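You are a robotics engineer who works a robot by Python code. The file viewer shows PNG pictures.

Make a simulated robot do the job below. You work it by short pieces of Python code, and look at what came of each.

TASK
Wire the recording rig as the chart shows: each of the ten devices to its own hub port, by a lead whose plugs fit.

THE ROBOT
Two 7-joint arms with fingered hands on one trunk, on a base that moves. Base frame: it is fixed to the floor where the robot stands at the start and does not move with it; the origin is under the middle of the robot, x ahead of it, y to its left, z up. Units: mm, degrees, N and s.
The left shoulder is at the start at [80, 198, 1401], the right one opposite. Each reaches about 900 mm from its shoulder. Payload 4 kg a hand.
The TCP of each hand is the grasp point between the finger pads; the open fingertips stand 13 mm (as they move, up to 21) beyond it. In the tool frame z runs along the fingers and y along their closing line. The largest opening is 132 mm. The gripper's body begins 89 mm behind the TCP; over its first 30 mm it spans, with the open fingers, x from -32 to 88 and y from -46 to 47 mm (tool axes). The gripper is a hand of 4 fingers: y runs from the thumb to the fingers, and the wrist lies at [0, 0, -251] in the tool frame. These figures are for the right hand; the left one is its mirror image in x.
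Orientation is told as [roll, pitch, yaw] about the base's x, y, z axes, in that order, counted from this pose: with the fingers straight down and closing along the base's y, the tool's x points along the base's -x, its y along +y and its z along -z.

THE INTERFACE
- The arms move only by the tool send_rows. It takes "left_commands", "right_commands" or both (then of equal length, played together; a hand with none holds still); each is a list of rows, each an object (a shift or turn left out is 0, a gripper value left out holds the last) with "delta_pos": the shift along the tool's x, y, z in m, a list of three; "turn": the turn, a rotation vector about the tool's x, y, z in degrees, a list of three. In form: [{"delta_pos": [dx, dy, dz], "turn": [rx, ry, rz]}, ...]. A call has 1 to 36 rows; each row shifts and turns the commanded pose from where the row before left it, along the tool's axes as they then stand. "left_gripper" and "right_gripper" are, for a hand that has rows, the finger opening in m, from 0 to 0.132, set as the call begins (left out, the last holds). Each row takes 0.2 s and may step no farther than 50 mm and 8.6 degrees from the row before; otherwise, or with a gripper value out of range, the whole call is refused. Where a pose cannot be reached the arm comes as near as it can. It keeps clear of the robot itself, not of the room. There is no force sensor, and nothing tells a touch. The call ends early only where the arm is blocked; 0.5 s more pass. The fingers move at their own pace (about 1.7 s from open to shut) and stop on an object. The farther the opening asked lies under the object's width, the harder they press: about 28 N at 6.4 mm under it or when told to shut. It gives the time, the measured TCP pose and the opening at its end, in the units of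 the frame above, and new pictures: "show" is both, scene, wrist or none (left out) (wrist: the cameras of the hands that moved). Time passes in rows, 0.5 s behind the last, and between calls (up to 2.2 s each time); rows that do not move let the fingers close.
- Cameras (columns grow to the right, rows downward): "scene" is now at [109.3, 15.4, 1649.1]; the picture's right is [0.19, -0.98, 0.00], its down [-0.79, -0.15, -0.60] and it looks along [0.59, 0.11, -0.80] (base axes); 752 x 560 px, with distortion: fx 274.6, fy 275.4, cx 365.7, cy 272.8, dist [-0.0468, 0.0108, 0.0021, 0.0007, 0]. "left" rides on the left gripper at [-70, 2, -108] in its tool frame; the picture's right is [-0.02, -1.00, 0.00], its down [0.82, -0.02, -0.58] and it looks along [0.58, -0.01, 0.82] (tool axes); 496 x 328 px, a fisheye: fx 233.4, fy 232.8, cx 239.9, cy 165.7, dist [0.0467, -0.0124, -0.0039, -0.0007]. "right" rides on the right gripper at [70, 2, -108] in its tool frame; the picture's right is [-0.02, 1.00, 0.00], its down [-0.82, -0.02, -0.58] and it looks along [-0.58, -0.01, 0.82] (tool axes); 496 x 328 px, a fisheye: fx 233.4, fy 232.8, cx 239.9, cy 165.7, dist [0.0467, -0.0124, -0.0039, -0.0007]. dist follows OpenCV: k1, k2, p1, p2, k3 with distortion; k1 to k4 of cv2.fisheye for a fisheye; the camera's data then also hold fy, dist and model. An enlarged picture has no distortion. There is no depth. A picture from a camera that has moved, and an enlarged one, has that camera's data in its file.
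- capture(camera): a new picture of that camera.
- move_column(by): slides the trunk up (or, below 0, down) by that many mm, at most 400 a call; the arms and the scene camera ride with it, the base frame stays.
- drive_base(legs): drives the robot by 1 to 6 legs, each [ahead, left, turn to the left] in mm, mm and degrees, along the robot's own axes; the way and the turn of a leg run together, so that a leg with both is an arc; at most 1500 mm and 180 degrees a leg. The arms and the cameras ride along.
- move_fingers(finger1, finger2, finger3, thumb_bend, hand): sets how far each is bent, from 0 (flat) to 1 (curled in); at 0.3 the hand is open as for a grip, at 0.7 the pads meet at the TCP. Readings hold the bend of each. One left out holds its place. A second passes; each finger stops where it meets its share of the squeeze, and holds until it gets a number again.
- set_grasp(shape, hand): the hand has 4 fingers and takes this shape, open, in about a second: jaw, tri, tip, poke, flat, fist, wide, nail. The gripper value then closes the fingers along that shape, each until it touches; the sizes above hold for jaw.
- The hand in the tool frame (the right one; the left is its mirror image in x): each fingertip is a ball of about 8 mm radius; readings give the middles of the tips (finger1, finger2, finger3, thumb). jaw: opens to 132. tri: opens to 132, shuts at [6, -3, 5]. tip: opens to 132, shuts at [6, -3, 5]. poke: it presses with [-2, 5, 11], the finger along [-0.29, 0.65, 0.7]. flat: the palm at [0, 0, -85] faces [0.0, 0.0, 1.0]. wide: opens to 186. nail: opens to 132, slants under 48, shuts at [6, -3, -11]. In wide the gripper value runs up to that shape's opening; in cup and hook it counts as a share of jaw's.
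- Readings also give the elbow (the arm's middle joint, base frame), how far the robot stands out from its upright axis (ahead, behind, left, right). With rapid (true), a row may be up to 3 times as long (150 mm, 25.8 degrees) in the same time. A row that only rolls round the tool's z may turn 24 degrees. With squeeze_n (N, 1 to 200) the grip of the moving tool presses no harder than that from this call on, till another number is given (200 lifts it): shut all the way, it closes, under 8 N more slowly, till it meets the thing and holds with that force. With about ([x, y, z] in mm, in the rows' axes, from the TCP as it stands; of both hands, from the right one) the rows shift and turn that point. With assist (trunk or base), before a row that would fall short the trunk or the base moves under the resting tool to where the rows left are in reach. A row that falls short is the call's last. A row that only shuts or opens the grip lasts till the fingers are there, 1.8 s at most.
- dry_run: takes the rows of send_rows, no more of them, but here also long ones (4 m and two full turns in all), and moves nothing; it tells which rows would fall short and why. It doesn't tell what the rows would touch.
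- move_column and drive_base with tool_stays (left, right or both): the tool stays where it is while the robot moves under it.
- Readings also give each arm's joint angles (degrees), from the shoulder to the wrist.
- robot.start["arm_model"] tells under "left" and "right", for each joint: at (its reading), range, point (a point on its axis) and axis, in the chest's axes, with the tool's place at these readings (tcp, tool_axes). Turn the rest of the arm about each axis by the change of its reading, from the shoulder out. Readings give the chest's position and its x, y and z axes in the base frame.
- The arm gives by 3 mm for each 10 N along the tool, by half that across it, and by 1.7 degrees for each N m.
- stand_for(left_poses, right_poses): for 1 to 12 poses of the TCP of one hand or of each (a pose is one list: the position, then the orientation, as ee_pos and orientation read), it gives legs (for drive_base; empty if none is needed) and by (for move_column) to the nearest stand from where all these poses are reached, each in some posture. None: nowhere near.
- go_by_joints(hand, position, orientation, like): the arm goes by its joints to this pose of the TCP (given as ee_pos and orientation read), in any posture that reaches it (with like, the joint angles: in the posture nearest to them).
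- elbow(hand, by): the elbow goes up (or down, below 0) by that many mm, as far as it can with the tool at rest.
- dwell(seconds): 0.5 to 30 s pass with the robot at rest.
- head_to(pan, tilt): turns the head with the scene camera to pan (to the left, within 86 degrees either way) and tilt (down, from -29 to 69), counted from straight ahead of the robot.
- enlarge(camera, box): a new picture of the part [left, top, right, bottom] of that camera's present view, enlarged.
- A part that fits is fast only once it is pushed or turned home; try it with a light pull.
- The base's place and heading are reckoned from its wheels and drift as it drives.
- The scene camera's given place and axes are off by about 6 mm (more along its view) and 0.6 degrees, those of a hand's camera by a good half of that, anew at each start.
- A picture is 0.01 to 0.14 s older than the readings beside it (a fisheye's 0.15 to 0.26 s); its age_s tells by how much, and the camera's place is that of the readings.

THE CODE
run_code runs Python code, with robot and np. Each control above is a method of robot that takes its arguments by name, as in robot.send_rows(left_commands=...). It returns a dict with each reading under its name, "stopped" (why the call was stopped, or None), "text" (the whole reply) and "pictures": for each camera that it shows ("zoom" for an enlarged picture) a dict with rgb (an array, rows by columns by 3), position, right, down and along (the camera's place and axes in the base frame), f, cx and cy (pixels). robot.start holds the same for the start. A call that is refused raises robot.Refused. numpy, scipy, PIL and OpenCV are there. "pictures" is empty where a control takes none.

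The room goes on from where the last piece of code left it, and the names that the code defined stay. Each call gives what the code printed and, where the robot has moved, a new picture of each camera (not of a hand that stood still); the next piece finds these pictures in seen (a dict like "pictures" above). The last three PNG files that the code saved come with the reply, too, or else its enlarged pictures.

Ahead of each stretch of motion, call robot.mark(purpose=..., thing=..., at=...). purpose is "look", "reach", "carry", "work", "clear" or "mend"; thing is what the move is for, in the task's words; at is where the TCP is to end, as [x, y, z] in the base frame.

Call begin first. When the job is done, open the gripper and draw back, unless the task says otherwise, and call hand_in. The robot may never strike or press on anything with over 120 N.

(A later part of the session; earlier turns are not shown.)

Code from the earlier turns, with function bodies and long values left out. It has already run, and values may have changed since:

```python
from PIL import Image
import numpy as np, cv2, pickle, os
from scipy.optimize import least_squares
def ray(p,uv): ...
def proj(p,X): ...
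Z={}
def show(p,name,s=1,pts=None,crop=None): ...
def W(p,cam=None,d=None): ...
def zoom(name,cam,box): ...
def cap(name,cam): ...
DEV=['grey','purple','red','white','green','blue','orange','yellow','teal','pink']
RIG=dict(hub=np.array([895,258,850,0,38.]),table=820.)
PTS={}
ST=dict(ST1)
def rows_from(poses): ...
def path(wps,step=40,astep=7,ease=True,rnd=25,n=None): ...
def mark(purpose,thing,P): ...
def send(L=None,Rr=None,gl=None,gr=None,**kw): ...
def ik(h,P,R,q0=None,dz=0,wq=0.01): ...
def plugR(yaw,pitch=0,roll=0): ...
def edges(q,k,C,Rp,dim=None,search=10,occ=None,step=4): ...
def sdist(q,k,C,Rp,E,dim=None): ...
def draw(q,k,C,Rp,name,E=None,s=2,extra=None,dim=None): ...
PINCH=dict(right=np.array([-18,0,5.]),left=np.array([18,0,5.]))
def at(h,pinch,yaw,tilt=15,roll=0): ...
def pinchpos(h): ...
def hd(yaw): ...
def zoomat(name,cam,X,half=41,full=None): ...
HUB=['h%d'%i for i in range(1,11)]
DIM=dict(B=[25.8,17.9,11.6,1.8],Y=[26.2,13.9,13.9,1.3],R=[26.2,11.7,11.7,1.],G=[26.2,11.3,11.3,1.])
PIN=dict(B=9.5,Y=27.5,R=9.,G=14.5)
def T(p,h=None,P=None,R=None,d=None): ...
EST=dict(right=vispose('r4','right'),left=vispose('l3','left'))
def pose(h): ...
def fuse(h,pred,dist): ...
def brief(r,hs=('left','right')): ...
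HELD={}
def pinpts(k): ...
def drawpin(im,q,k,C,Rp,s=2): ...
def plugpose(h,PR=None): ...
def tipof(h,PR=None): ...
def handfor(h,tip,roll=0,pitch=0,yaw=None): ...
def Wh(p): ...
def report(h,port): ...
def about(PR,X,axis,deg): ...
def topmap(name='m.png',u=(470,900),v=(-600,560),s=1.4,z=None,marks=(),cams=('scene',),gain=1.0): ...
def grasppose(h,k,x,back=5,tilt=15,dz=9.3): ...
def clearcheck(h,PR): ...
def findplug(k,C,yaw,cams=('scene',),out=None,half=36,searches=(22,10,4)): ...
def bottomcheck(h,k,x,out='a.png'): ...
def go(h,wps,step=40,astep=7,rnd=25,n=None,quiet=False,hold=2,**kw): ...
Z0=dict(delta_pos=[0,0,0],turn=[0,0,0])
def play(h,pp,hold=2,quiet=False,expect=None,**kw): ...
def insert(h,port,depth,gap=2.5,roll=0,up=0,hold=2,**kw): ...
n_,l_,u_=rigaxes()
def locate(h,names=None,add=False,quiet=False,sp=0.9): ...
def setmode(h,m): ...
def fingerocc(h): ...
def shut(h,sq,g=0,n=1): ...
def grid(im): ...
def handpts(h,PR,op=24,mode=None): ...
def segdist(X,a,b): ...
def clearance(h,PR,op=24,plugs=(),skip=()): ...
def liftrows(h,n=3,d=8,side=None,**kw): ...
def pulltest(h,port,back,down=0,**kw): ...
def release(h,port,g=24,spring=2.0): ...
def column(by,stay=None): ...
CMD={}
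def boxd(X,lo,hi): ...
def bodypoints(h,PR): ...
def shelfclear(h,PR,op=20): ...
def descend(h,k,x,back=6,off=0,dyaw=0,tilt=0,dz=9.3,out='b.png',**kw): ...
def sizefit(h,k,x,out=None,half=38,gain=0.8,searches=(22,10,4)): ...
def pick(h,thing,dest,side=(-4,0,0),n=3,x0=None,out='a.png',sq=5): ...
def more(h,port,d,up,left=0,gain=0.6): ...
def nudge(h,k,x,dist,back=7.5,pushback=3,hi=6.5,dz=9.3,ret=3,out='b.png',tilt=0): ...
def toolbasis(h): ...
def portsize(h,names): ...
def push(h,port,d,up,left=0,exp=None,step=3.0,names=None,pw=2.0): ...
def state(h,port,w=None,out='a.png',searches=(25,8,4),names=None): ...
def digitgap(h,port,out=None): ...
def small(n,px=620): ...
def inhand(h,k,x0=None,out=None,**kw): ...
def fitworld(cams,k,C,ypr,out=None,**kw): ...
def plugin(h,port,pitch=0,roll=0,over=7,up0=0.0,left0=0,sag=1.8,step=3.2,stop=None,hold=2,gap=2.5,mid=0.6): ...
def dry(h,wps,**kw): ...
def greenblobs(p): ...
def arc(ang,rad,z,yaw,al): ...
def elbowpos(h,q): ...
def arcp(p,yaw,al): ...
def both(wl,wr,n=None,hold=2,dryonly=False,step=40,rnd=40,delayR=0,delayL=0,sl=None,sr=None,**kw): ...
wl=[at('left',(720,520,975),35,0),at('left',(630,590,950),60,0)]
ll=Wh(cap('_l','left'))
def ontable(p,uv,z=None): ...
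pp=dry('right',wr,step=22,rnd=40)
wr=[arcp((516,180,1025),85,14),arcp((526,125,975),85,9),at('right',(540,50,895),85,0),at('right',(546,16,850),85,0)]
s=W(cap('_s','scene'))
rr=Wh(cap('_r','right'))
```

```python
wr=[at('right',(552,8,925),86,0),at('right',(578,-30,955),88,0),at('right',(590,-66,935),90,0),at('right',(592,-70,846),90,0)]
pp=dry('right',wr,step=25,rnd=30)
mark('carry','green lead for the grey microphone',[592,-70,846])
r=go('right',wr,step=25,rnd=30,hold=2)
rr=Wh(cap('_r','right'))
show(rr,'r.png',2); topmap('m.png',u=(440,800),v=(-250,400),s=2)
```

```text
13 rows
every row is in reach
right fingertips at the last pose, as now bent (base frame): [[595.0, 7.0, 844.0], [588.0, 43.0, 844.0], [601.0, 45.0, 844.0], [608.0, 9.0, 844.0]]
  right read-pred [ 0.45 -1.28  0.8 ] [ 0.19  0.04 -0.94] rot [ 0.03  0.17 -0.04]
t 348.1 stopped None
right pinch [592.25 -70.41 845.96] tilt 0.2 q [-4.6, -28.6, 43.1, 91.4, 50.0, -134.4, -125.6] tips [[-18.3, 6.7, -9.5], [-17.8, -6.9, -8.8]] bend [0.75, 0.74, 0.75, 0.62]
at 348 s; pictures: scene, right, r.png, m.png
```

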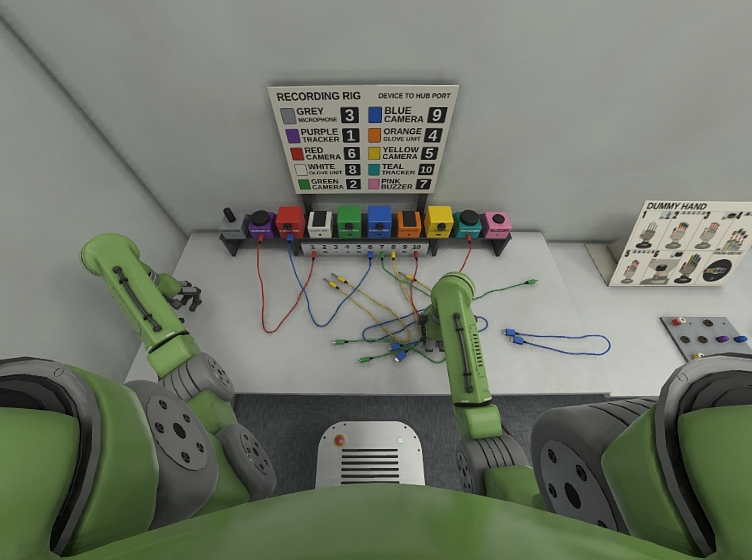

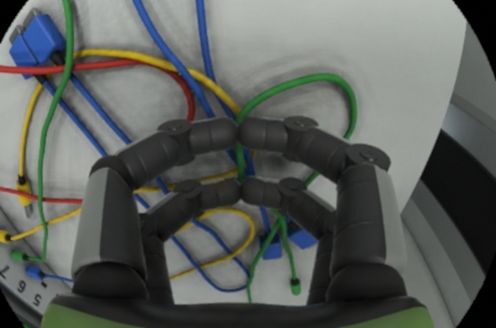

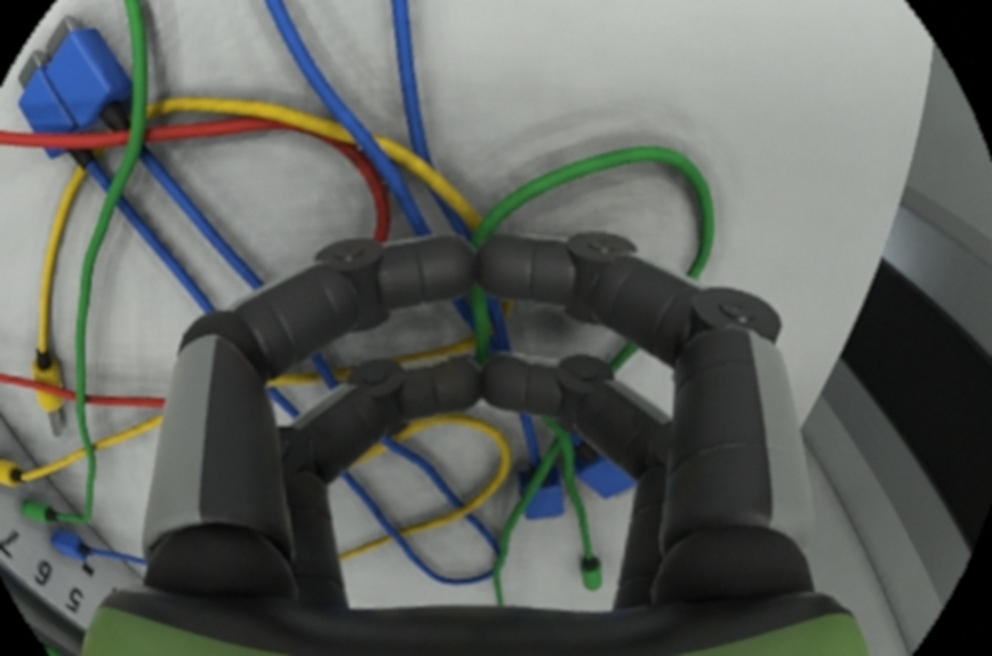

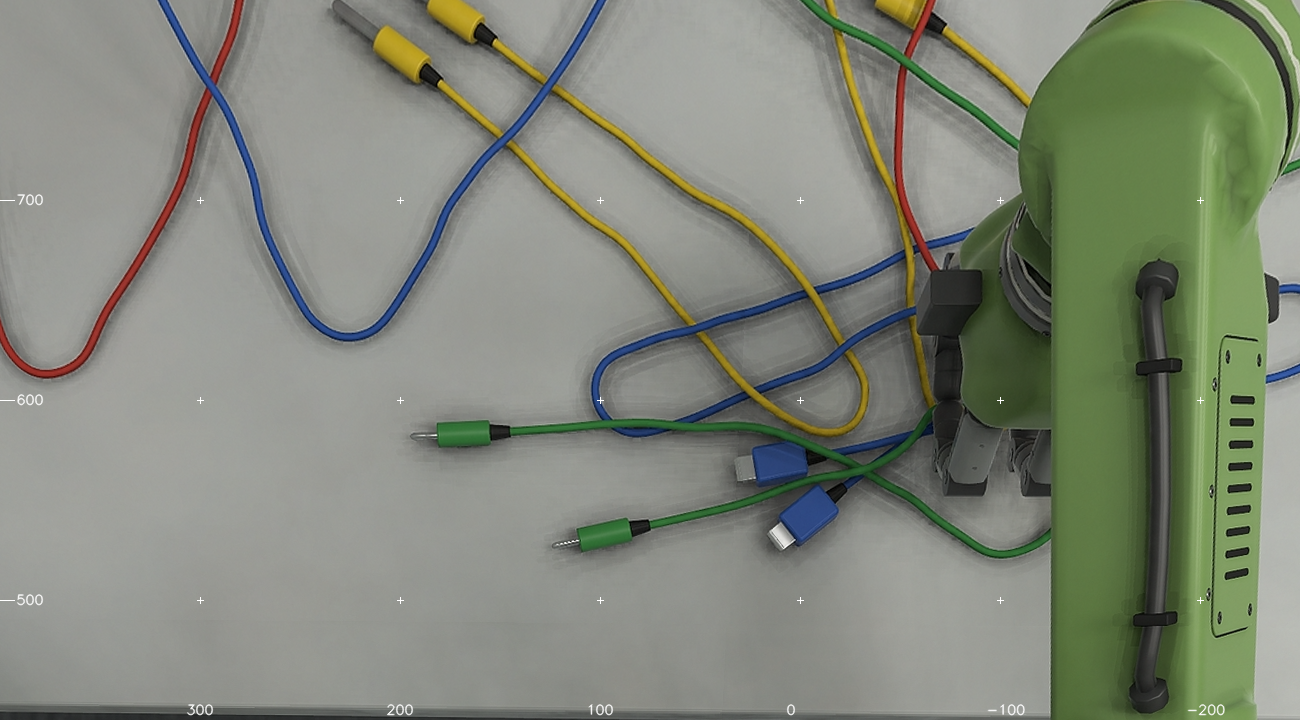

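```python
p=zoomat('_z','scene',np.array([565,-20,825.]),22); show(p,'a.png',1.3)
p=zoomat('_z2','right',np.array([565,-20,825.]),45,Wh(cap('_fright','right'))); show(p,'b.png',1.5)
Gb=findplug('G',[583,168],92,out=None); Ga=findplug('G',[532,98],103,out=None); print(Gb,Ga)
```

```text
plug [582.31 168.11 826.24  93.25   0.    -0.  ] n [53] res 0.72
plug [532.04  97.73 826.24 101.76  -0.     0.  ] n [55] res 0.71
[582.31 168.11 826.24  93.25   0.    -0.  ] [532.04  97.73 826.24 101.76  -0.     0.  ]
at 348 s; pictures: a.png, b.png
```

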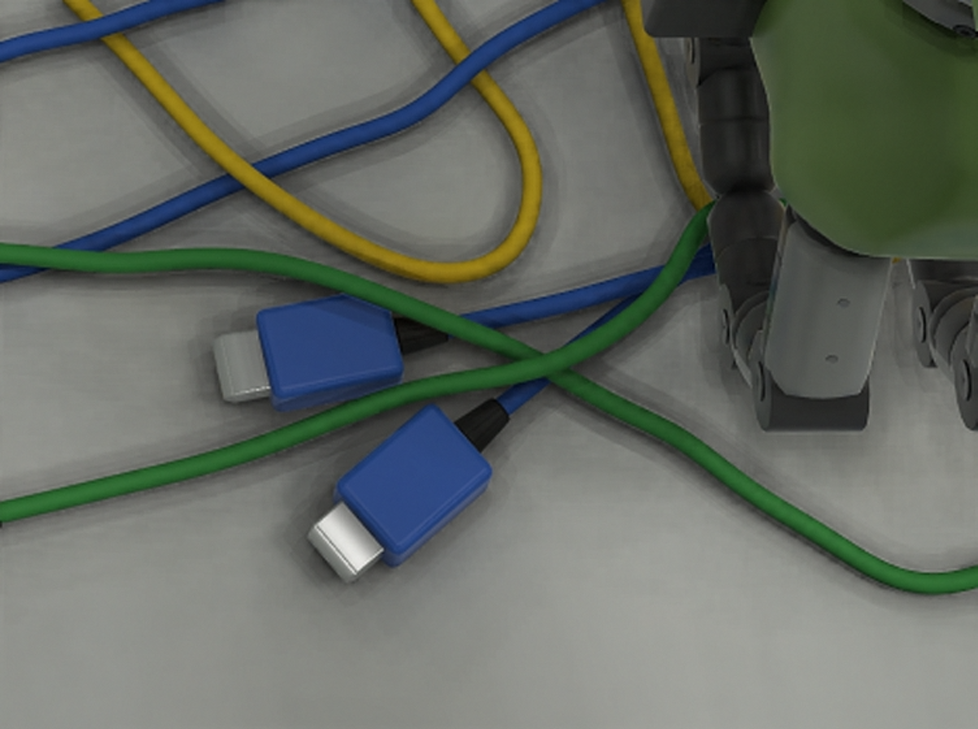

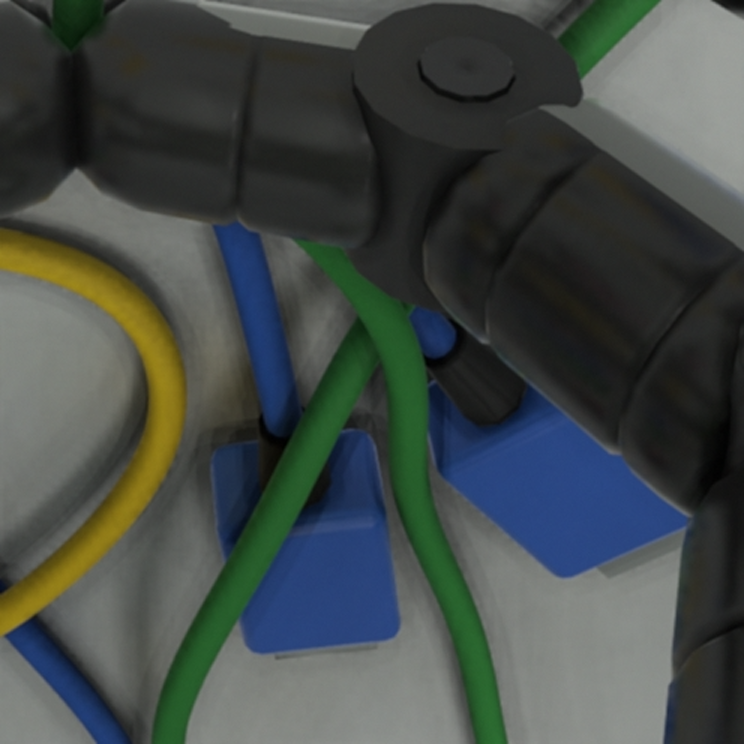

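```python
G2b=findplug('G',[778,-449],-74,out='a.png'); Y1L=findplug('Y',[770,199],50,out='b.png'); Y1R=findplug('Y',[793,173],47)
def chk(h,p,yw,tilt=0,roll=0,dzs=(0,-30,-60),q0=None):
    o=[]
    for dz in dzs:
        q,e=ik(h,*at(h,p,yw,tilt,roll),dz=dz,q0=q0); o.append((dz,np.round(q).astype(int).tolist(),round(e,1)))
    print(h,np.round(p),yw,*o,sep=' ')
chk('right',np.r_[G2b[:2],830],G2b[3],q0=[20,20,30,50,50,-130,0]); chk('right',PTS['pink']-[12,0,0],0,q0=[20,20,30,50,50,-130,0])
chk('left',np.r_[Y1L[:2],830],Y1L[3]); chk('left',PTS['h4']-[10,0,0],0); chk('left',PTS['h3']-[10,0,0],0,roll=-8); chk('left',np.r_[Ga[:2],830],Ga[3]); chk('left',np.r_[Gb[:2],830],Gb[3]); chk('left',PTS['grey']-[12,0,0],0)
print(RIG['hub'],{k:PTS[k] for k in DEV})
```

```text
plug [ 776.46 -445.05  826.24  -76.22    0.     -0.  ] n [40] res 0.57
plug [770.68 198.4  827.26  53.12  -0.    -0.  ] n [47] res 0.55
plug [790.29 171.66 827.26  55.23  -0.     0.  ] n [48] res 0.62
right [ 776. -445.  830.] -76.22328851169918 (0, [33, 48, 4, 30, 30, -97, -17], np.float64(0.0)) (-30, [33, 43, 10, 35, 34, -107, -13], np.float64(0.0)) (-60, [33, 40, 15, 38, 38, -114, -9], np.float64(0.0))
right [ 867. -317.  938.] 0 (0, [20, 48, 11, 39, 41, -121, -69], np.float64(0.0)) (-30, [20, 47, 14, 41, 46, -128, -64], np.float64(0.0)) (-60, [20, 48, 17, 42, 50, -135, -60], np.float64(0.0))
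left [771. 198. 830.] 53.121387828416836 (0, [-12, 8, 40, 46, 38, -115, 13], np.float64(0.0)) (-30, [-12, 6, 44, 47, 41, -121, 16], np.float64(0.0)) (-60, [-12, 5, 49, 48, 45, -127, 20], np.float64(0.0))
left [875. 154. 850.] 0 (0, [-13, 46, 10, 28, 31, -101, -46], np.float64(0.0)) (-30, [-13, 42, 16, 31, 35, -109, -42], np.float64(0.0)) (-60, [-13, 40, 21, 33, 39, -116, -39], np.float64(0.0))
left [876. 192. 850.] 0 (0, [-6, 40, 14, 31, 40, -103, -53], np.float64(0.0)) (-30, [-6, 37, 20, 34, 44, -110, -48], np.float64(0.0)) (-60, [-6, 36, 24, 36, 47, -117, -44], np.float64(0.0))
left [532.  98. 830.] 101.7628945377006 (0, [-40, -36, 64, 69, 40, -119, 92], np.float64(0.0)) (-30, [-40, -39, 70, 69, 43, -124, 95], np.float64(0.0)) (-60, [-40, -42, 77, 68, 46, -129, 98], np.float64(0.0))
left [582. 168. 830.] 93.24543504105318 (0, [-24, -34, 61, 71, 41, -120, 69], np.float64(0.0)) (-30, [-24, -37, 67, 71, 44, -126, 72], np.float64(0.0)) (-60, [-24, -40, 73, 71, 48, -131, 75], np.float64(0.0))
left [877. 511. 938.] 0 (0, [22, 56, 8, 28, 36, -112, -75], np.float64(0.0)) (-30, [22, 54, 13, 30, 40, -119, -72], np.float64(0.0)) (-60, [22, 54, 16, 31, 44, -126, -68], np.float64(0.0))
[886.63 267.67 850.25  -0.7   38.  ] {'grey': array([889.44, 510.67, 938.21]), 'purple': array([888.31, 418.44, 938.2 ]), 'red': array([887.19, 326.58, 938.23]), 'white': array([886.07, 234.72, 938.22]), 'green': array([884.93, 142.65, 938.2 ]), 'blue': array([883.83,  50.7 , 938.2 ]), 'orange': array([882.69, -41.28, 938.2 ]), 'yellow': array([ 881.56, -133.26,  938.2 ]), 'teal': array([ 880.44, -225.37,  938.2 ]), 'pink': array([ 879.32, -317.45,  938.21])}
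at 348 s; pictures: a.png, b.png
```

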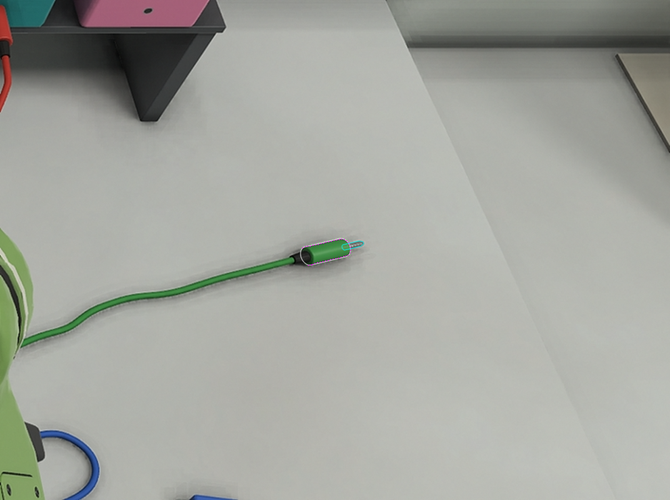

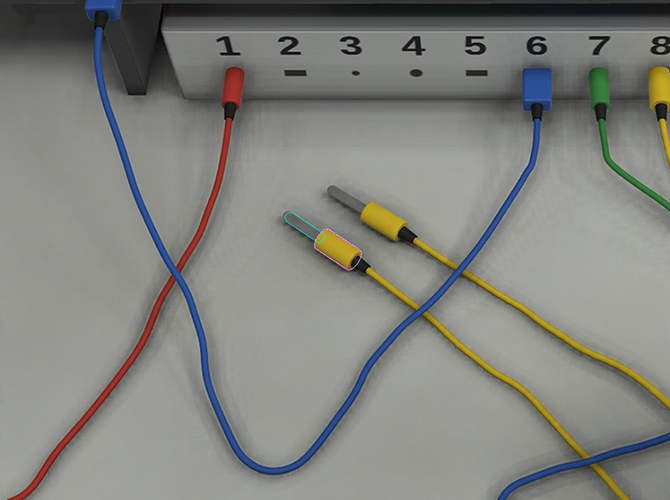

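```python
x=Y1L; f=hd(x[3]); lf=hd(x[3]+90); G=np.r_[x[:2],RIG['table']+9.3]
for hi in (6.5,9,12):
    print(hi,end=' '); clearance('left',at('left',G-4*f+[0,0,hi],x[3],0),op=24,plugs=[('nb','Y',Y1R)])
for d in (10,14,18,22):
    print(d,end=' '); clearance('left',at('left',G-7.5*f+d*lf,x[3],0),op=24,plugs=[('nb','Y',Y1R)])
for ro in (-8,-12,-16):
    print('roll',ro,end=' '); clearance('left',at('left',G-7.5*f,x[3],0,ro),op=24,plugs=[('nb','Y',Y1R)])
X,r=handpts('left',at('left',[0,0,0],0,0),24); print(X[::max(1,len(X)//40)].round(1)[:14],r[:5])
```

```text
6.5 clearance {'face': 62.8, 'table': 7.5, 'nb': -2.3}
9 clearance {'face': 62.8, 'table': 10.0, 'nb': 0.0}
12 clearance {'face': 62.8, 'table': 13.0, 'nb': 2.6}
10 clearance {'face': 73.0, 'table': 1.0, 'nb': -3.9}
14 clearance {'face': 76.2, 'table': 1.0, 'nb': -2.2}
18 clearance {'face': 79.4, 'table': 1.0, 'nb': 0.0}
22 clearance {'face': 82.7, 'table': 1.0, 'nb': 2.9}
roll -8 clearance {'face': 69.7, 'table': -1.8, 'nb': -4.5}
roll -12 clearance {'face': 72.4, 'table': -3.2, 'nb': -2.7}
roll -16 clearance {'face': 75.2, 'table': -4.5, 'nb': -1.2}
[[-39.  -20.   -0.3]
 [-39.  -33.3   5.7]
 [-39.  -42.5  13.7]
 [-39.  -52.5  33.7]
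 [-39.  -46.6  53.7]
 [-39.  -30.   83.7]
 [-39.   30.    4.2]
 [-39.   40.    8.7]
 [-39.   50.   28.7]
 [-39.   50.8  46.2]
 [-39.   34.2  76.2]
 [-33.  -26.7   2.7]
 [-33.  -40.    8.7]
 [-33.  -47.5  23.7]] [8.   7.93 7.87 7.8  7.73]
at 348 s; pictures: none, as the robot has not moved
```

```python
def both(wl,wr,hold=2,dryonly=False,step=40,rnd=40,delayR=0,delayL=0,sl=None,sr=None,astep=7,**kw):
    pl=path([pose('left')]+wl,sl or step,astep,rnd=rnd); pr=path([pose('right')]+wr,sr or step,astep,rnd=rnd)
    L=[Z0]*delayL+rows_from(pl); Rr=[Z0]*delayR+rows_from(pr); n=max(len(L),len(Rr)); L=(L+[Z0]*n)[:n]; Rr=(Rr+[Z0]*n)[:n]; print('rows',len(pl)-1+delayL,len(pr)-1+delayR)
    if dryonly:
        d=robot.dry_run(left_commands=L[:36],right_commands=Rr[:36]); print(d['text'][:300]); return pl,pr
    r=send(L=L+[Z0]*hold,Rr=Rr+[Z0]*hold,**kw)
    fuse('left',pl[-1],np.linalg.norm(pl[-1][0]-pl[0][0])); fuse('right',pr[-1],np.linalg.norm(pr[-1][0]-pr[0][0])); brief(r,['left','right']); return r
def hover(h,x,back=6,z=42,tilt=0):
    G=x[:3]-back*hd(x[3]); G[2]=RIG['table']+z; return at(h,G,x[3],tilt)
wl=[at('left',(655,400,930),57,0),at('left',(735,225,900),54,0),hover('left',Y1L)]
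wr=[at('right',(594,-76,885),84,0),at('right',(625,-250,910),10,0),at('right',(750,-420,895),-62,0),hover('right',G2b)]
pl,pr=both(wl,wr,dryonly=True,delayR=2,delayL=10,astep=7.8)
for P,R in pr[::3]:
    q,e=ik('right',P,R); print(P+R@PINCH['right'],np.round(q),round(e,1))
```

```text
rows 23 26
every row is in reach
left fingertips at the last pose, as now bent (base frame): [[717.0, 296.0, 861.0], [733.0, 328.0, 861.0], [698.0, 345.0, 861.0], [682.0, 311.0, 861.0]]
right fingertips at the last pose, as now bent (base frame): [[837.0, -247.0, 861.0], [852.0, -279.0, 861.0], [839.0, -285.0,
[592.25 -70.41 845.96] [  -5.  -28.   43.   91.   50. -134. -126.] 0.0
[ 599.74 -100.84  888.79] [   1.  -33.   55.   88.   56. -142. -108.] 0.0
[ 610.41 -151.99  896.3 ] [  10.  -33.   59.   84.   56. -142.  -95.] 0.0
[ 619.37 -205.2   903.82] [  18.  -32.   63.   79.   56. -142.  -81.] 0.0
[ 633.31 -259.45  908.92] [  25.  -27.   65.   71.   55. -141.  -66.] 0.0
[ 673.38 -313.03  904.55] [  28.  -12.   59.   61.   52. -137.  -50.] 0.0
[ 711.67 -365.84  899.91] [  31.    5.   48.   52.   48. -132.  -34.] 0.0
[ 748.08 -415.98  892.84] [  33.   23.   33.   43.   42. -123.  -20.] 0.0
[ 775.03 -439.22  862.31] [  33.   40.   15.   34.   34. -108.  -12.] 0.0
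at 348 s; pictures: scene
```

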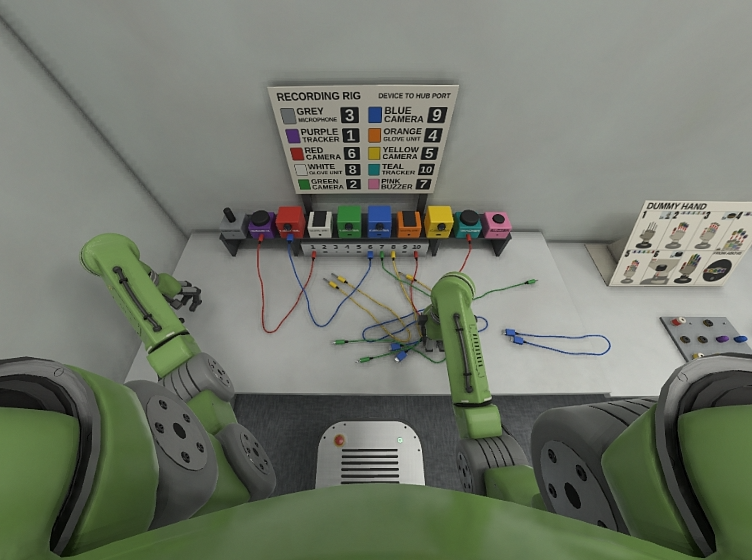

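```python
mark('clear','green lead for the grey microphone',[594,-76,885])
r=shut('right',24,g=22)
mark('reach','green plug for the pink buzzer; yellow plug for hub port 4',hover('right',G2b)[0])
r=both(wl,wr,delayR=0,delayL=6,astep=7.8,hold=3)
topmap('m.png',u=(440,900),v=(-520,400),s=1.5)
G2b=sizefit('right','G',G2b,out='a.png'); Y1L=sizefit('left','Y',Y1L,out='b.png')
```

```text
t 349.9 w 21.1 [[18.1, 18.9, -10.6], [-17.6, 18.5, -10.5], [-17.6, -18.9, -11.2], [18.9, -20.8, -10.2]]
rows 19 24
  left read-pred [-0.53 -1.24 -2.41] [-0.71  1.44 -2.35] rot [ 0.42 -0.09 -0.09]
  right read-pred [2.15 3.48 0.09] [-0.29  3.77  0.92] rot [-0.2   0.2   0.25]
t 356.1 stopped None
left pinch [766.51 193.6  860.23] tilt 0.4 q [-12.7, 3.2, 48.7, 46.5, 41.3, -121.5, 17.5] tips [[17.3, 20.0, -11.1], [18.7, -18.9, -11.0]] bend [0.69, 0.68, 0.69, 0.53]
right pinch [ 776.03 -435.72  862.84] tilt 0.3 q [32.5, 34.7, 30.9, 20.7, 32.4, -104.2, -13.9] tips [[-17.6, 18.5, -10.5], [-17.6, -18.9, -11.2]] bend [0.69, 0.69, 0.69, 0.53]
plug [ 776.97 -442.07  825.79  -76.33    0.      0.  ] n [193] res 0.28
height corr 0.36
plug [ 776.99 -442.04  826.24  -76.35    0.      0.  ] n [193] res 0.30
plug [770.49 200.48 825.95  53.23   0.     0.  ] n [207] res 0.43
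height corr 1.05
plug [770.33 200.18 827.26  53.24   0.     0.  ] n [207] res 0.61
at 356 s; pictures: scene, right, left, m.png, a.png, b.png
```

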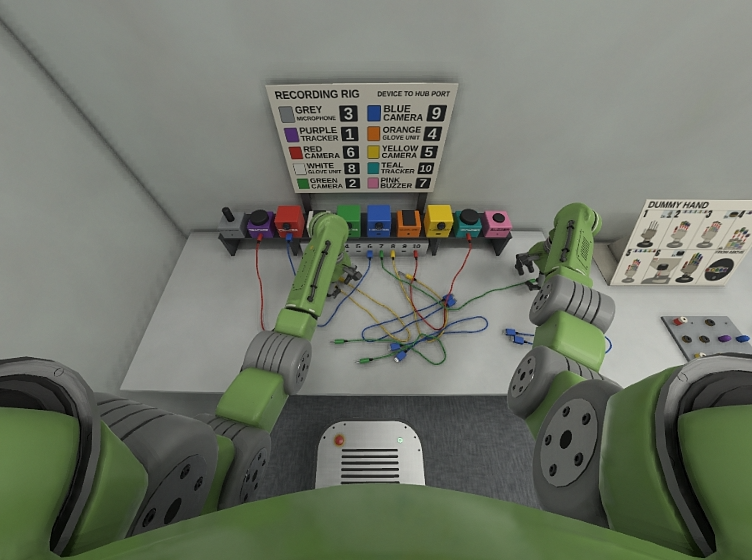

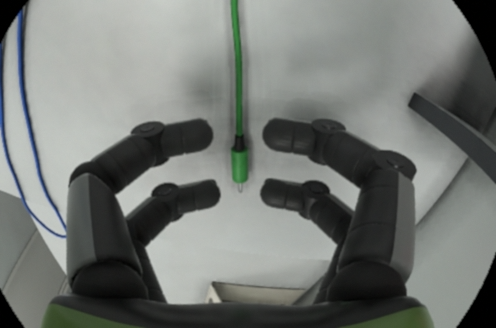

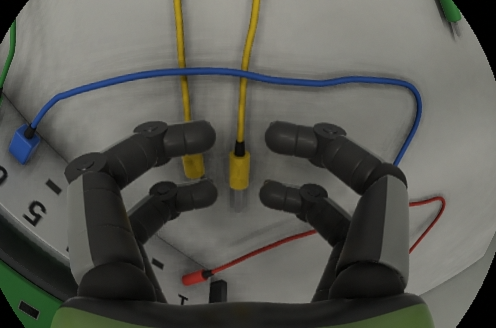

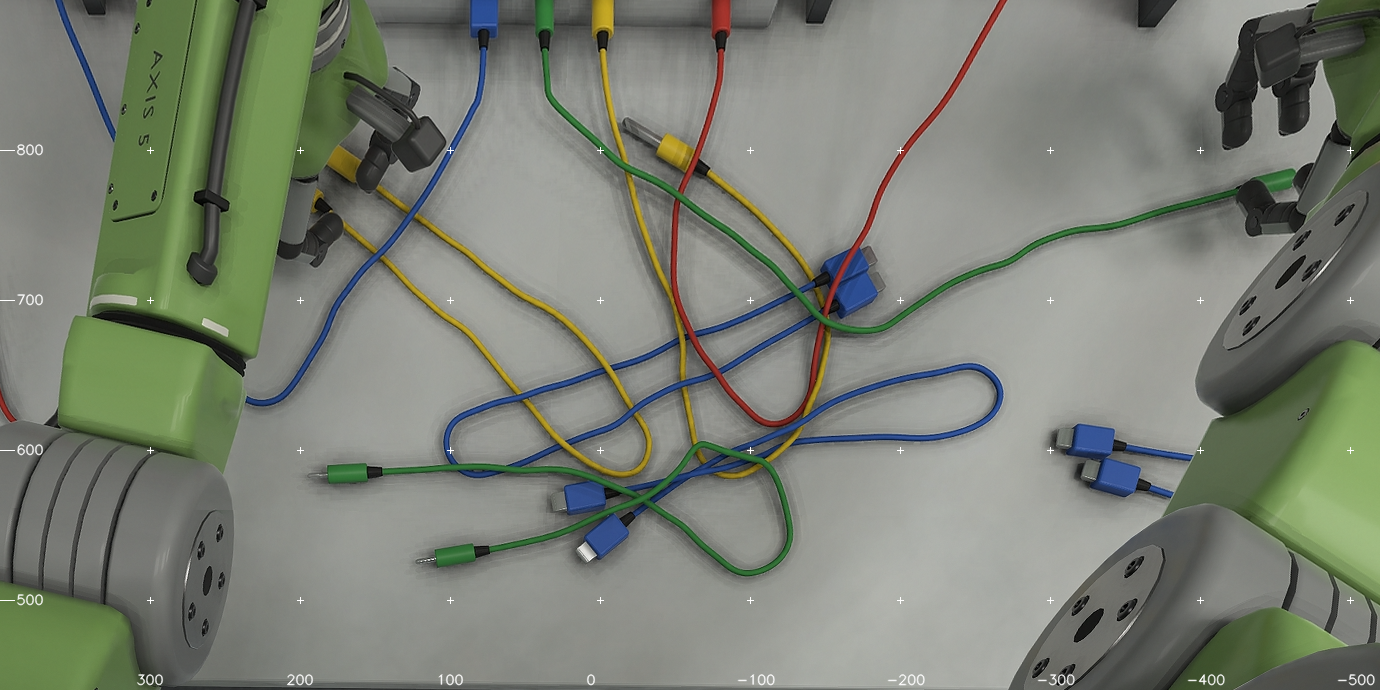

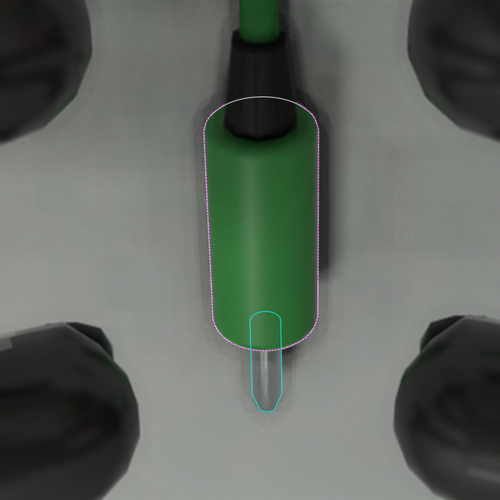

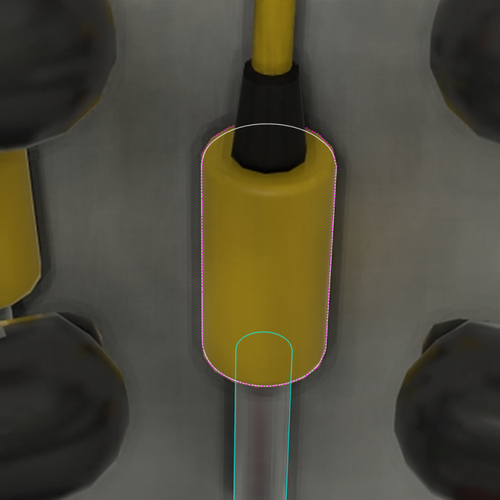

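```python
mark('reach','green plug for the pink buzzer',np.r_[G2b[:2],830])
x=descend('right','G',G2b,back=6,dz=9.2,out='b.png')
```

```text
right read-pred [-0.34 -2.53  0.39] [-1.83 -1.76  0.11] rot [-0.02  0.05 -0.03]
t 357.7 stopped None
right pinch [ 775.05 -437.25  829.64] tilt 0.1 q [32.8, 39.4, 22.1, 19.3, 29.4, -96.6, -17.2] tips [[-17.6, 18.5, -10.5], [-17.6, -18.9, -11.2]] bend [0.69, 0.69, 0.69, 0.53]
pinch-G [-0.52 -1.04  0.13]
expected [ 5.11  0.76 -3.4 ]
in hand [ 6.42 -0.92 -4.29  0.1   1.31 -0.  ] +- [0.14 0.01 0.15 0.06 0.31 0.1 ] n 206 res 0.17
at 358 s; pictures: scene, right, b.png
```

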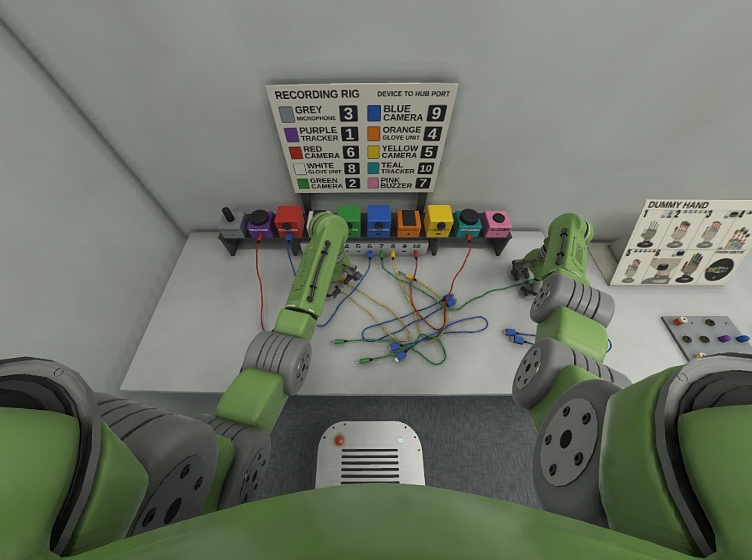

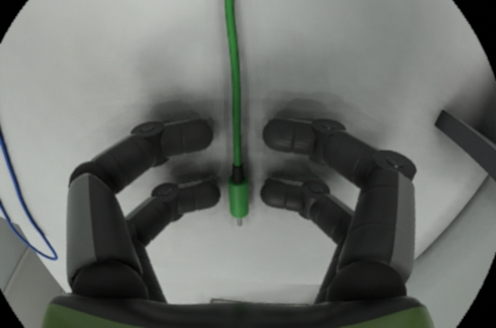

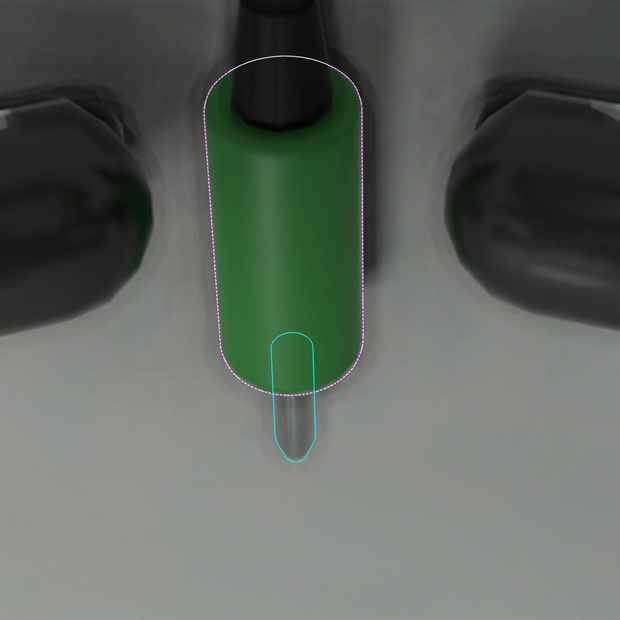

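```python
def pick(h,thing,dest,side=(-4,0,0),n=3,x0=None,out='a.png',sq=5,adj=None):
    if adj is not None:
        P,R=pose(h); rows=rows_from([(P,R),(P+np.array(adj,float),R)])+[Z0]*4
        r=send(L=rows,gl=0,squeeze_n=sq) if h=='left' else send(Rr=rows,gr=0,squeeze_n=sq); EST[h]=(P+np.array(adj,float),R)
        k,x=HELD[h]; x=x.copy(); x[2]-=adj[2]; HELD[h]=(k,x); print('w',r[h+'_grip_width'],r[h+'_fingertips'])
    else: r=shut(h,sq)
    for i in range(4):
        t=np.array(r[h+'_fingertips'])
        if t[0,1]-t[3,1]<17: break
        r=send(L=[Z0]*2) if h=='left' else send(Rr=[Z0]*2); print('wait',r[h+'_grip_width'],r[h+'_fingertips'])
    t=np.array(r[h+'_fingertips'])
    if t[0,1]-t[3,1]>=17: print('NOT CLOSED'); return None
    mark('carry',thing,dest)
    pp=liftrows(h,n,8,side=side); r=play(h,pp,hold=0,quiet=True)
    r=shut(h,24); k,x=HELD[h]; x=np.array([x[0],0,x[2]+0.8,x[3]/2,x[4],0]) if x0 is None else x0
    return inhand(h,k,x,out=out,w=[.1,.1,1,.1,.3,.1 if k=='B' else 10],searches=(30,10,4))
x=pick('right','green plug for the pink buzzer',PTS['pink']-[30,0,0],side=(0,4,0),adj=(0,0,-0.8))
```

```text
w 0.2 [[18.6, 5.2, -9.4], [-17.9, 11.3, -11.4], [-18.6, -12.0, -11.1], [19.3, -8.5, -10.0]]
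  right read-pred [ 1.78 -0.22 -0.03] [-0.77 -0.12 -1.5 ] rot [ 0.05 -0.06 -0.01]
t 361.7 w 0.2 [[18.0, 4.4, -10.7], [-17.9, 11.3, -11.4], [-18.3, -10.8, -10.4], [19.3, -8.5, -10.0]]
in hand [ 7.46 -0.49 -5.19  0.94  7.12 -0.  ] +- [0.34 0.02 0.39 0.09 0.81 0.1 ] n 111 res 0.23
at 362 s; pictures: scene, right, a.png
```

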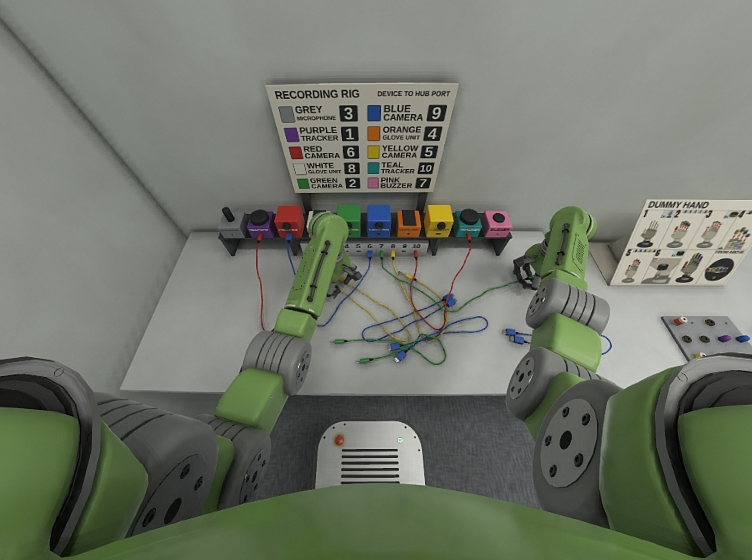

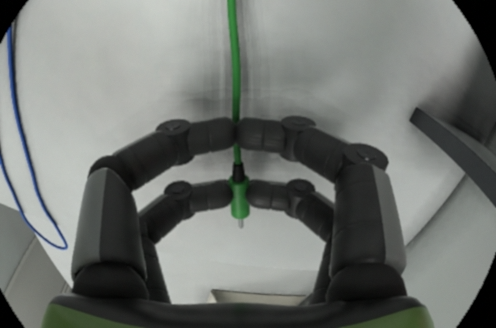

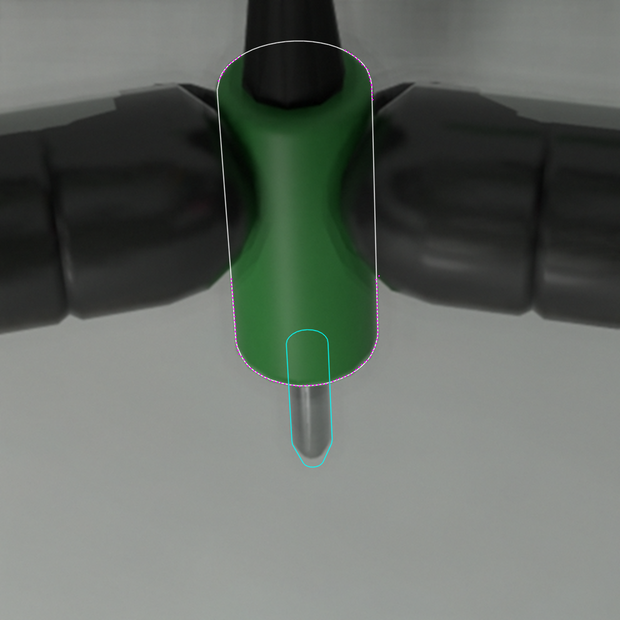

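```python
p=zoom('_z','right',[180,90,300,240]); show(p,'a.png',1.3)
C,Rp=plugpose('right'); p=zoomat('_z','scene',C,24); show(p,'b.png',1.2)
x=inhand('right','G',w=[.1,.1,.3,.1,.1,10],searches=(10,4))
```

```text
in hand [ 7.31 -0.45 -4.98  0.92  7.22 -0.  ] +- [0.34 0.02 0.38 0.09 0.81 0.1 ] n 111 res 0.23
at 362 s; pictures: a.png, b.png
```

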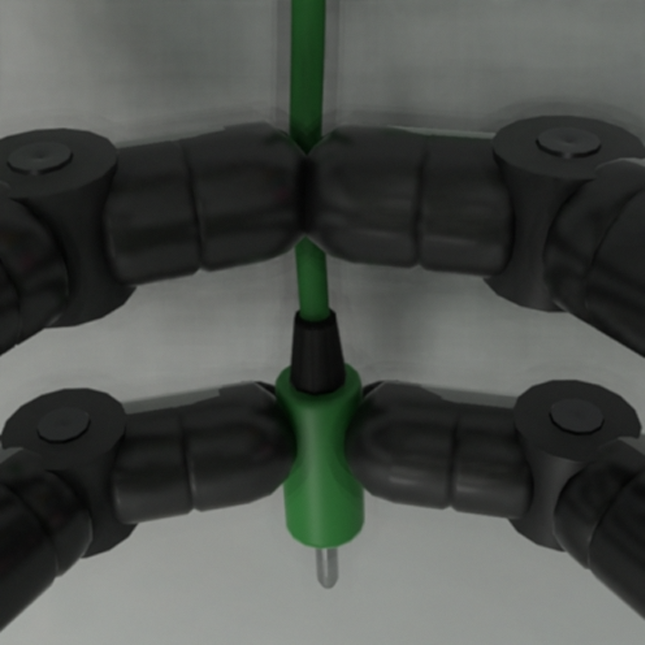

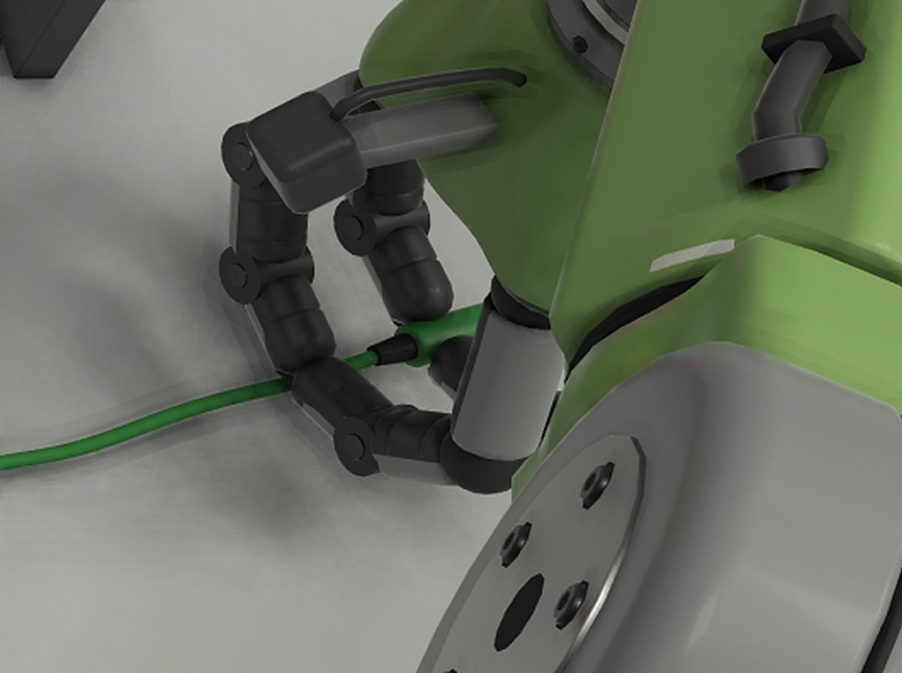

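```python
from scipy.ndimage import map_coordinates,gaussian_filter1d
def pinend(q,k,C,Rp,rng=4.0):
    "image point of the pin's end along its axis"
    e=DIM[k][0]/2+PIN[k]; s=np.arange(e-rng,e+rng+3,0.05); rad={'G':1.75,'R':2.2,'Y':3.2,'B':6}[k]; im=q['rgb'].astype(float)
    def prof(offs):
        o=[]
        for l in offs:
            uv=proj(q,C+s[:,None]*Rp[:,0]+l*Rp[:,1]); o.append(np.stack([map_coordinates(im[...,c],[uv[:,1],uv[:,0]],order=1) for c in range(3)],-1))
        return np.mean(o,0)
    c=prof(np.linspace(-.3,.3,5)*rad); g=np.linalg.norm(gaussian_filter1d(c,2.5,axis=0,order=1),axis=1)
    pk=[i for i in range(3,len(s)-3) if g[i]>=g[i-3:i+4].max() and g[i]>0.45*g.max()]
    i=pk[-1] if pk else int(np.argmax(g)); return proj(q,C+s[i]*Rp[:,0]).ravel(),[(round(s[j]-e,2),round(g[j],2)) for j in pk]
def refit(h,out='a.png',w=None,manual=None,half=40,wt=3):
    k,x0=HELD[h]; x0=x0.copy(); x=x0.copy(); B=toolbasis(h); occ=fingerocc(h); q=Z[h[0]+'_h']; q=T(q) if 'cam' in q and np.linalg.norm(q['position'])>300 else q
    f=lambda x:(PINCH[h]+B@x[:3],B@plugR(*x[3:])); w=np.array([.1,.1,.5,.1,.1,.1 if k=='B' else 10] if w is None else w)
    C,Rp=f(x); t,info=pinend(q,k,C,Rp); print('pin end',info)
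    if manual is not None: t=np.array(manual,float)
    a=proj(q,C+30*Rp[:,0]).ravel()-proj(q,C+20*Rp[:,0]).ravel(); a/=np.linalg.norm(a); pts=pinpts(k)
    def pres(x):
        C,Rp=f(x); return wt*((proj(q,C+pts@Rp.T)@a).max()-t@a)
    for se in (6,4):
        E=edges(q,k,*f(x),search=se,occ=occ,step=3)
        s=least_squares(lambda x:np.r_[np.arcsinh(sdist(q,k,*f(x),E)),pres(x),(x-x0)*w],x); x=s.x
    sd=np.sqrt(np.diag(np.linalg.pinv(s.jac.T@s.jac))); print('refit',x,'+-',sd,'n',len(E),'res %.2f pin %.2f'%(np.median(abs(s.fun[:-7])),s.fun[-7]/wt)); HELD[h]=(k,x)
    im=draw(q,k,*f(x),None,E); drawpin(im,q,k,*f(x)); cv2.drawMarker(im,tuple(((t+.5)*2).astype(int)),(255,0,0),cv2.MARKER_TILTED_CROSS,10,1); Image.fromarray(im).save(out); small(out); return x
x=refit('right')
B=toolbasis('right'); print('tip in hand',x[:3]+plugR(*x[3:])[:,0]*(13.17+13))
```

```text
pin end [(np.float64(-0.2), np.float64(8.4))]
refit [ 5.8  -0.42 -3.25  0.93  3.48 -0.  ] +- [0.16 0.02 0.17 0.09 0.19 0.1 ] n 110 res 0.48 pin 0.30
tip in hand [31.92  0.   -1.66]
at 362 s; pictures: a.png
```

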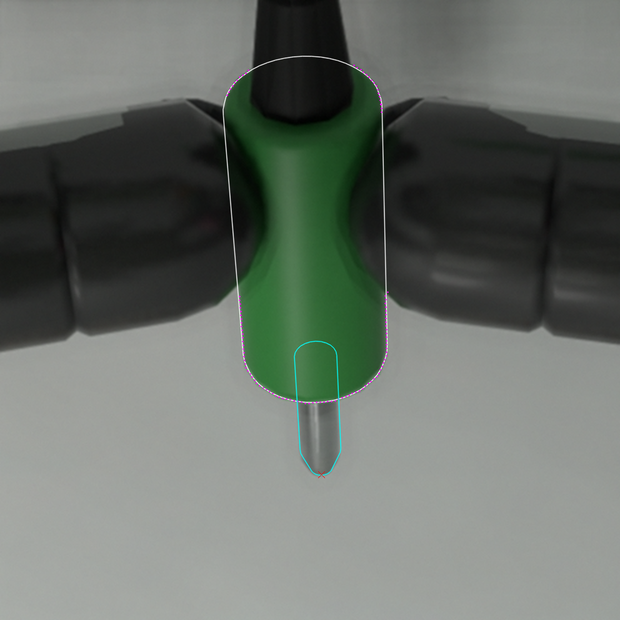

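```python
def state(h,port,w=None,out='a.png',searches=(25,8,4),names=None,pin=None):
    k,x=HELD[h]; w=[.1,.1,1,.1,.3,.1 if k=='B' else 10] if w is None else w
    x0=x.copy(); x=inhand(h,k,out=out,w=w,searches=searches)
    d=(tipof(h)[0]-PTS[port])@n_
    if (pin is None and d<-3.5 and k in 'GY') or pin:
        x1=x.copy(); x1[[0,2,4]]=(x0[[0,2,4]]+x[[0,2,4]])/2; HELD[h]=(k,x1); x=refit(h,out=out)
    names=[n for n in (names or HUB+DEV) if not(n==port and d>(-9 if k=='B' else -4.5))]
    locate(h,names); e=report(h,port); print('pinch',pinchpos(h),'tips',ST[h+'_fingertips']); return e
h='right'; pre=handfor(h,PTS['pink']-9*n_,0,1.5); far=handfor(h,PTS['pink']-40*n_-3*u_,0,1.5)
print(shelfclear(h,handfor(h,PTS['pink']+13*n_,0,1.5),op=8)); clearance(h,handfor(h,PTS['pink']+13*n_,0,1.5),op=8)
wr=[at(h,(778,-395,895),-48,0),far,pre]
pp=dry(h,wr,step=30,rnd=25)
mark('carry','green plug for the pink buzzer',pre[0])
r=go(h,wr,step=30,rnd=25,hold=3); e=state(h,'pink')
```

```text
{'leg': 32.8, 'shelf': 14.6, 'pink': 6.5}
clearance {'face': 1.6, 'table': 112.3}
14 rows
every row is in reach
right fingertips at the last pose, as now bent (base frame): [[847.0, -153.0, 942.0], [882.0, -141.0, 942.0], [886.0, -163.0, 941.0], [849.0, -166.0, 942.0]]
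  right read-pred [ 0.31 -1.46  1.3 ] [-0.88 -0.57  1.25] rot [ 0.31 -0.01  0.08]
t 365.2 stopped None
right pinch [ 838.29 -317.15  941.83] tilt 2.0 q [21.0, 33.4, 37.9, 27.1, 43.3, -124.6, -65.9] tips [[-17.9, 11.3, -11.4], [-18.3, -10.8, -10.4]] bend [0.75, 0.74, 0.73, 0.62]
in hand [ 6.42 -0.36 -3.97  0.66  3.86 -0.  ] +- [0.33 0.02 0.37 0.09 0.73 0.1 ] n 110 res 0.30
pin end [(np.float64(6.75), np.float64(5.77))]
refit [ 11.9   -0.48 -10.14   0.66  23.26   0.01] +- [0.18 0.03 0.19 0.16 0.3  0.1 ] n 114 res 1.43 pin -0.32
locate ['h9', 'yellow', 'pink'] corr [-1.24 -0.24  0.07  0.05 -0.01 -0.  ] +- [0.23 0.1  0.21] max res 0.2
tip-port (in,left,up) [-6.34 -1.19  2.66] yaw -0.3 pitch 21.3 roll 0.4
pinch [ 837.05 -317.4   941.91] tips [[18.0, 4.4, -10.7], [-17.9, 11.3, -11.4], [-18.3, -10.8, -10.4], [19.3, -8.5, -10.0]]
at 365 s; pictures: scene, right, a.png
```

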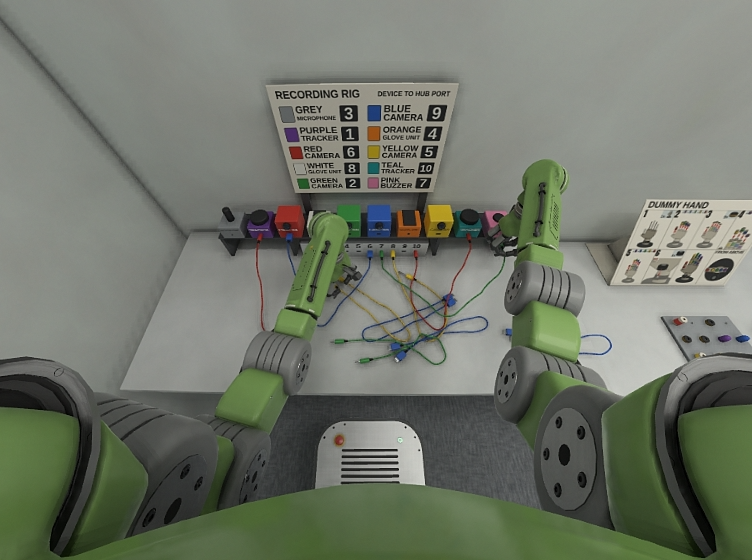

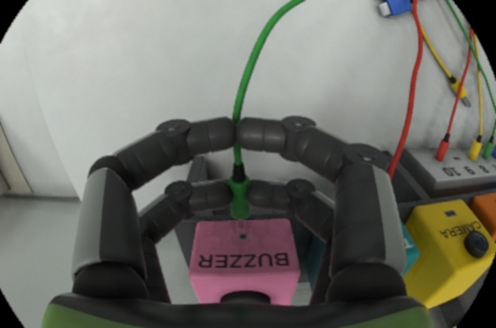

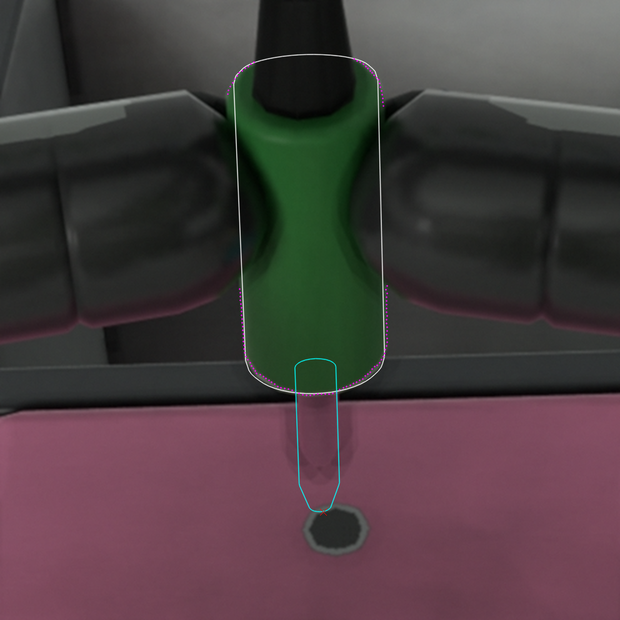

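```python
def state(h,port,w=None,out='a.png',searches=(25,8,4),names=None):
    k,x=HELD[h]; w=[.1,.1,1,.1,.3,.1 if k=='B' else 10] if w is None else w
    x=inhand(h,k,out=out,w=w,searches=searches)
    d=(tipof(h)[0]-PTS[port])@n_
    names=[n for n in (names or HUB+DEV) if not(n==port and d>(-9 if k=='B' else -4.5))]
    locate(h,names); e=report(h,port); print('pinch',pinchpos(h),'tips',ST[h+'_fingertips']); return e
HELD['right']=('G',np.array([6.05,-0.38,-3.55,0.7,3.55,0])); report('right','pink')
r=plugin('right','pink',pitch=1.8,over=7.5,sag=1.9,up0=0.3)
e=state('right','pink'); print('cmd-actual',CMD['right'][0]-pose('right')[0])
```

```text
tip-port (in,left,up) [-10.18  -0.98   0.66] yaw -0.2 pitch 1.6 roll 0.4
  right read-pred [ 0.53 -0.61 -1.39] [-0.81 -0.41 -3.12] rot [-0.14  0.19  0.05]
t 367.9 stopped None
right pinch [ 861.7  -316.97  941.96] tilt 1.9 q [19.8, 45.0, 26.4, 22.5, 39.0, -118.0, -69.0] tips [[-17.9, 11.3, -11.4], [-17.9, -10.0, -11.1]] bend [0.75, 0.74, 0.74, 0.62]
chest [0.0003, -0.0007, 1.0]
in hand [ 5.58  0.36 -3.54  0.89  3.23  0.  ] +- [0.36 0.02 0.4  0.09 0.76 0.1 ] n 106 res 0.30
locate ['h9', 'yellow'] corr [ 0.2  -0.27 -0.32  0.07  0.02  0.01] +- [0.45 0.61 0.38] max res 0.7
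tip-port (in,left,up) [14.22  0.4   0.27] yaw 0.3 pitch 1.3 roll -0.1
pinch [ 861.91 -317.25  941.63] tips [[18.0, 4.4, -10.7], [-17.9, 11.3, -11.4], [-17.9, -10.0, -11.1], [19.3, -8.5, -10.0]]
cmd-actual [5.86 0.43 2.63]
at 368 s; pictures: scene, right, a.png
```

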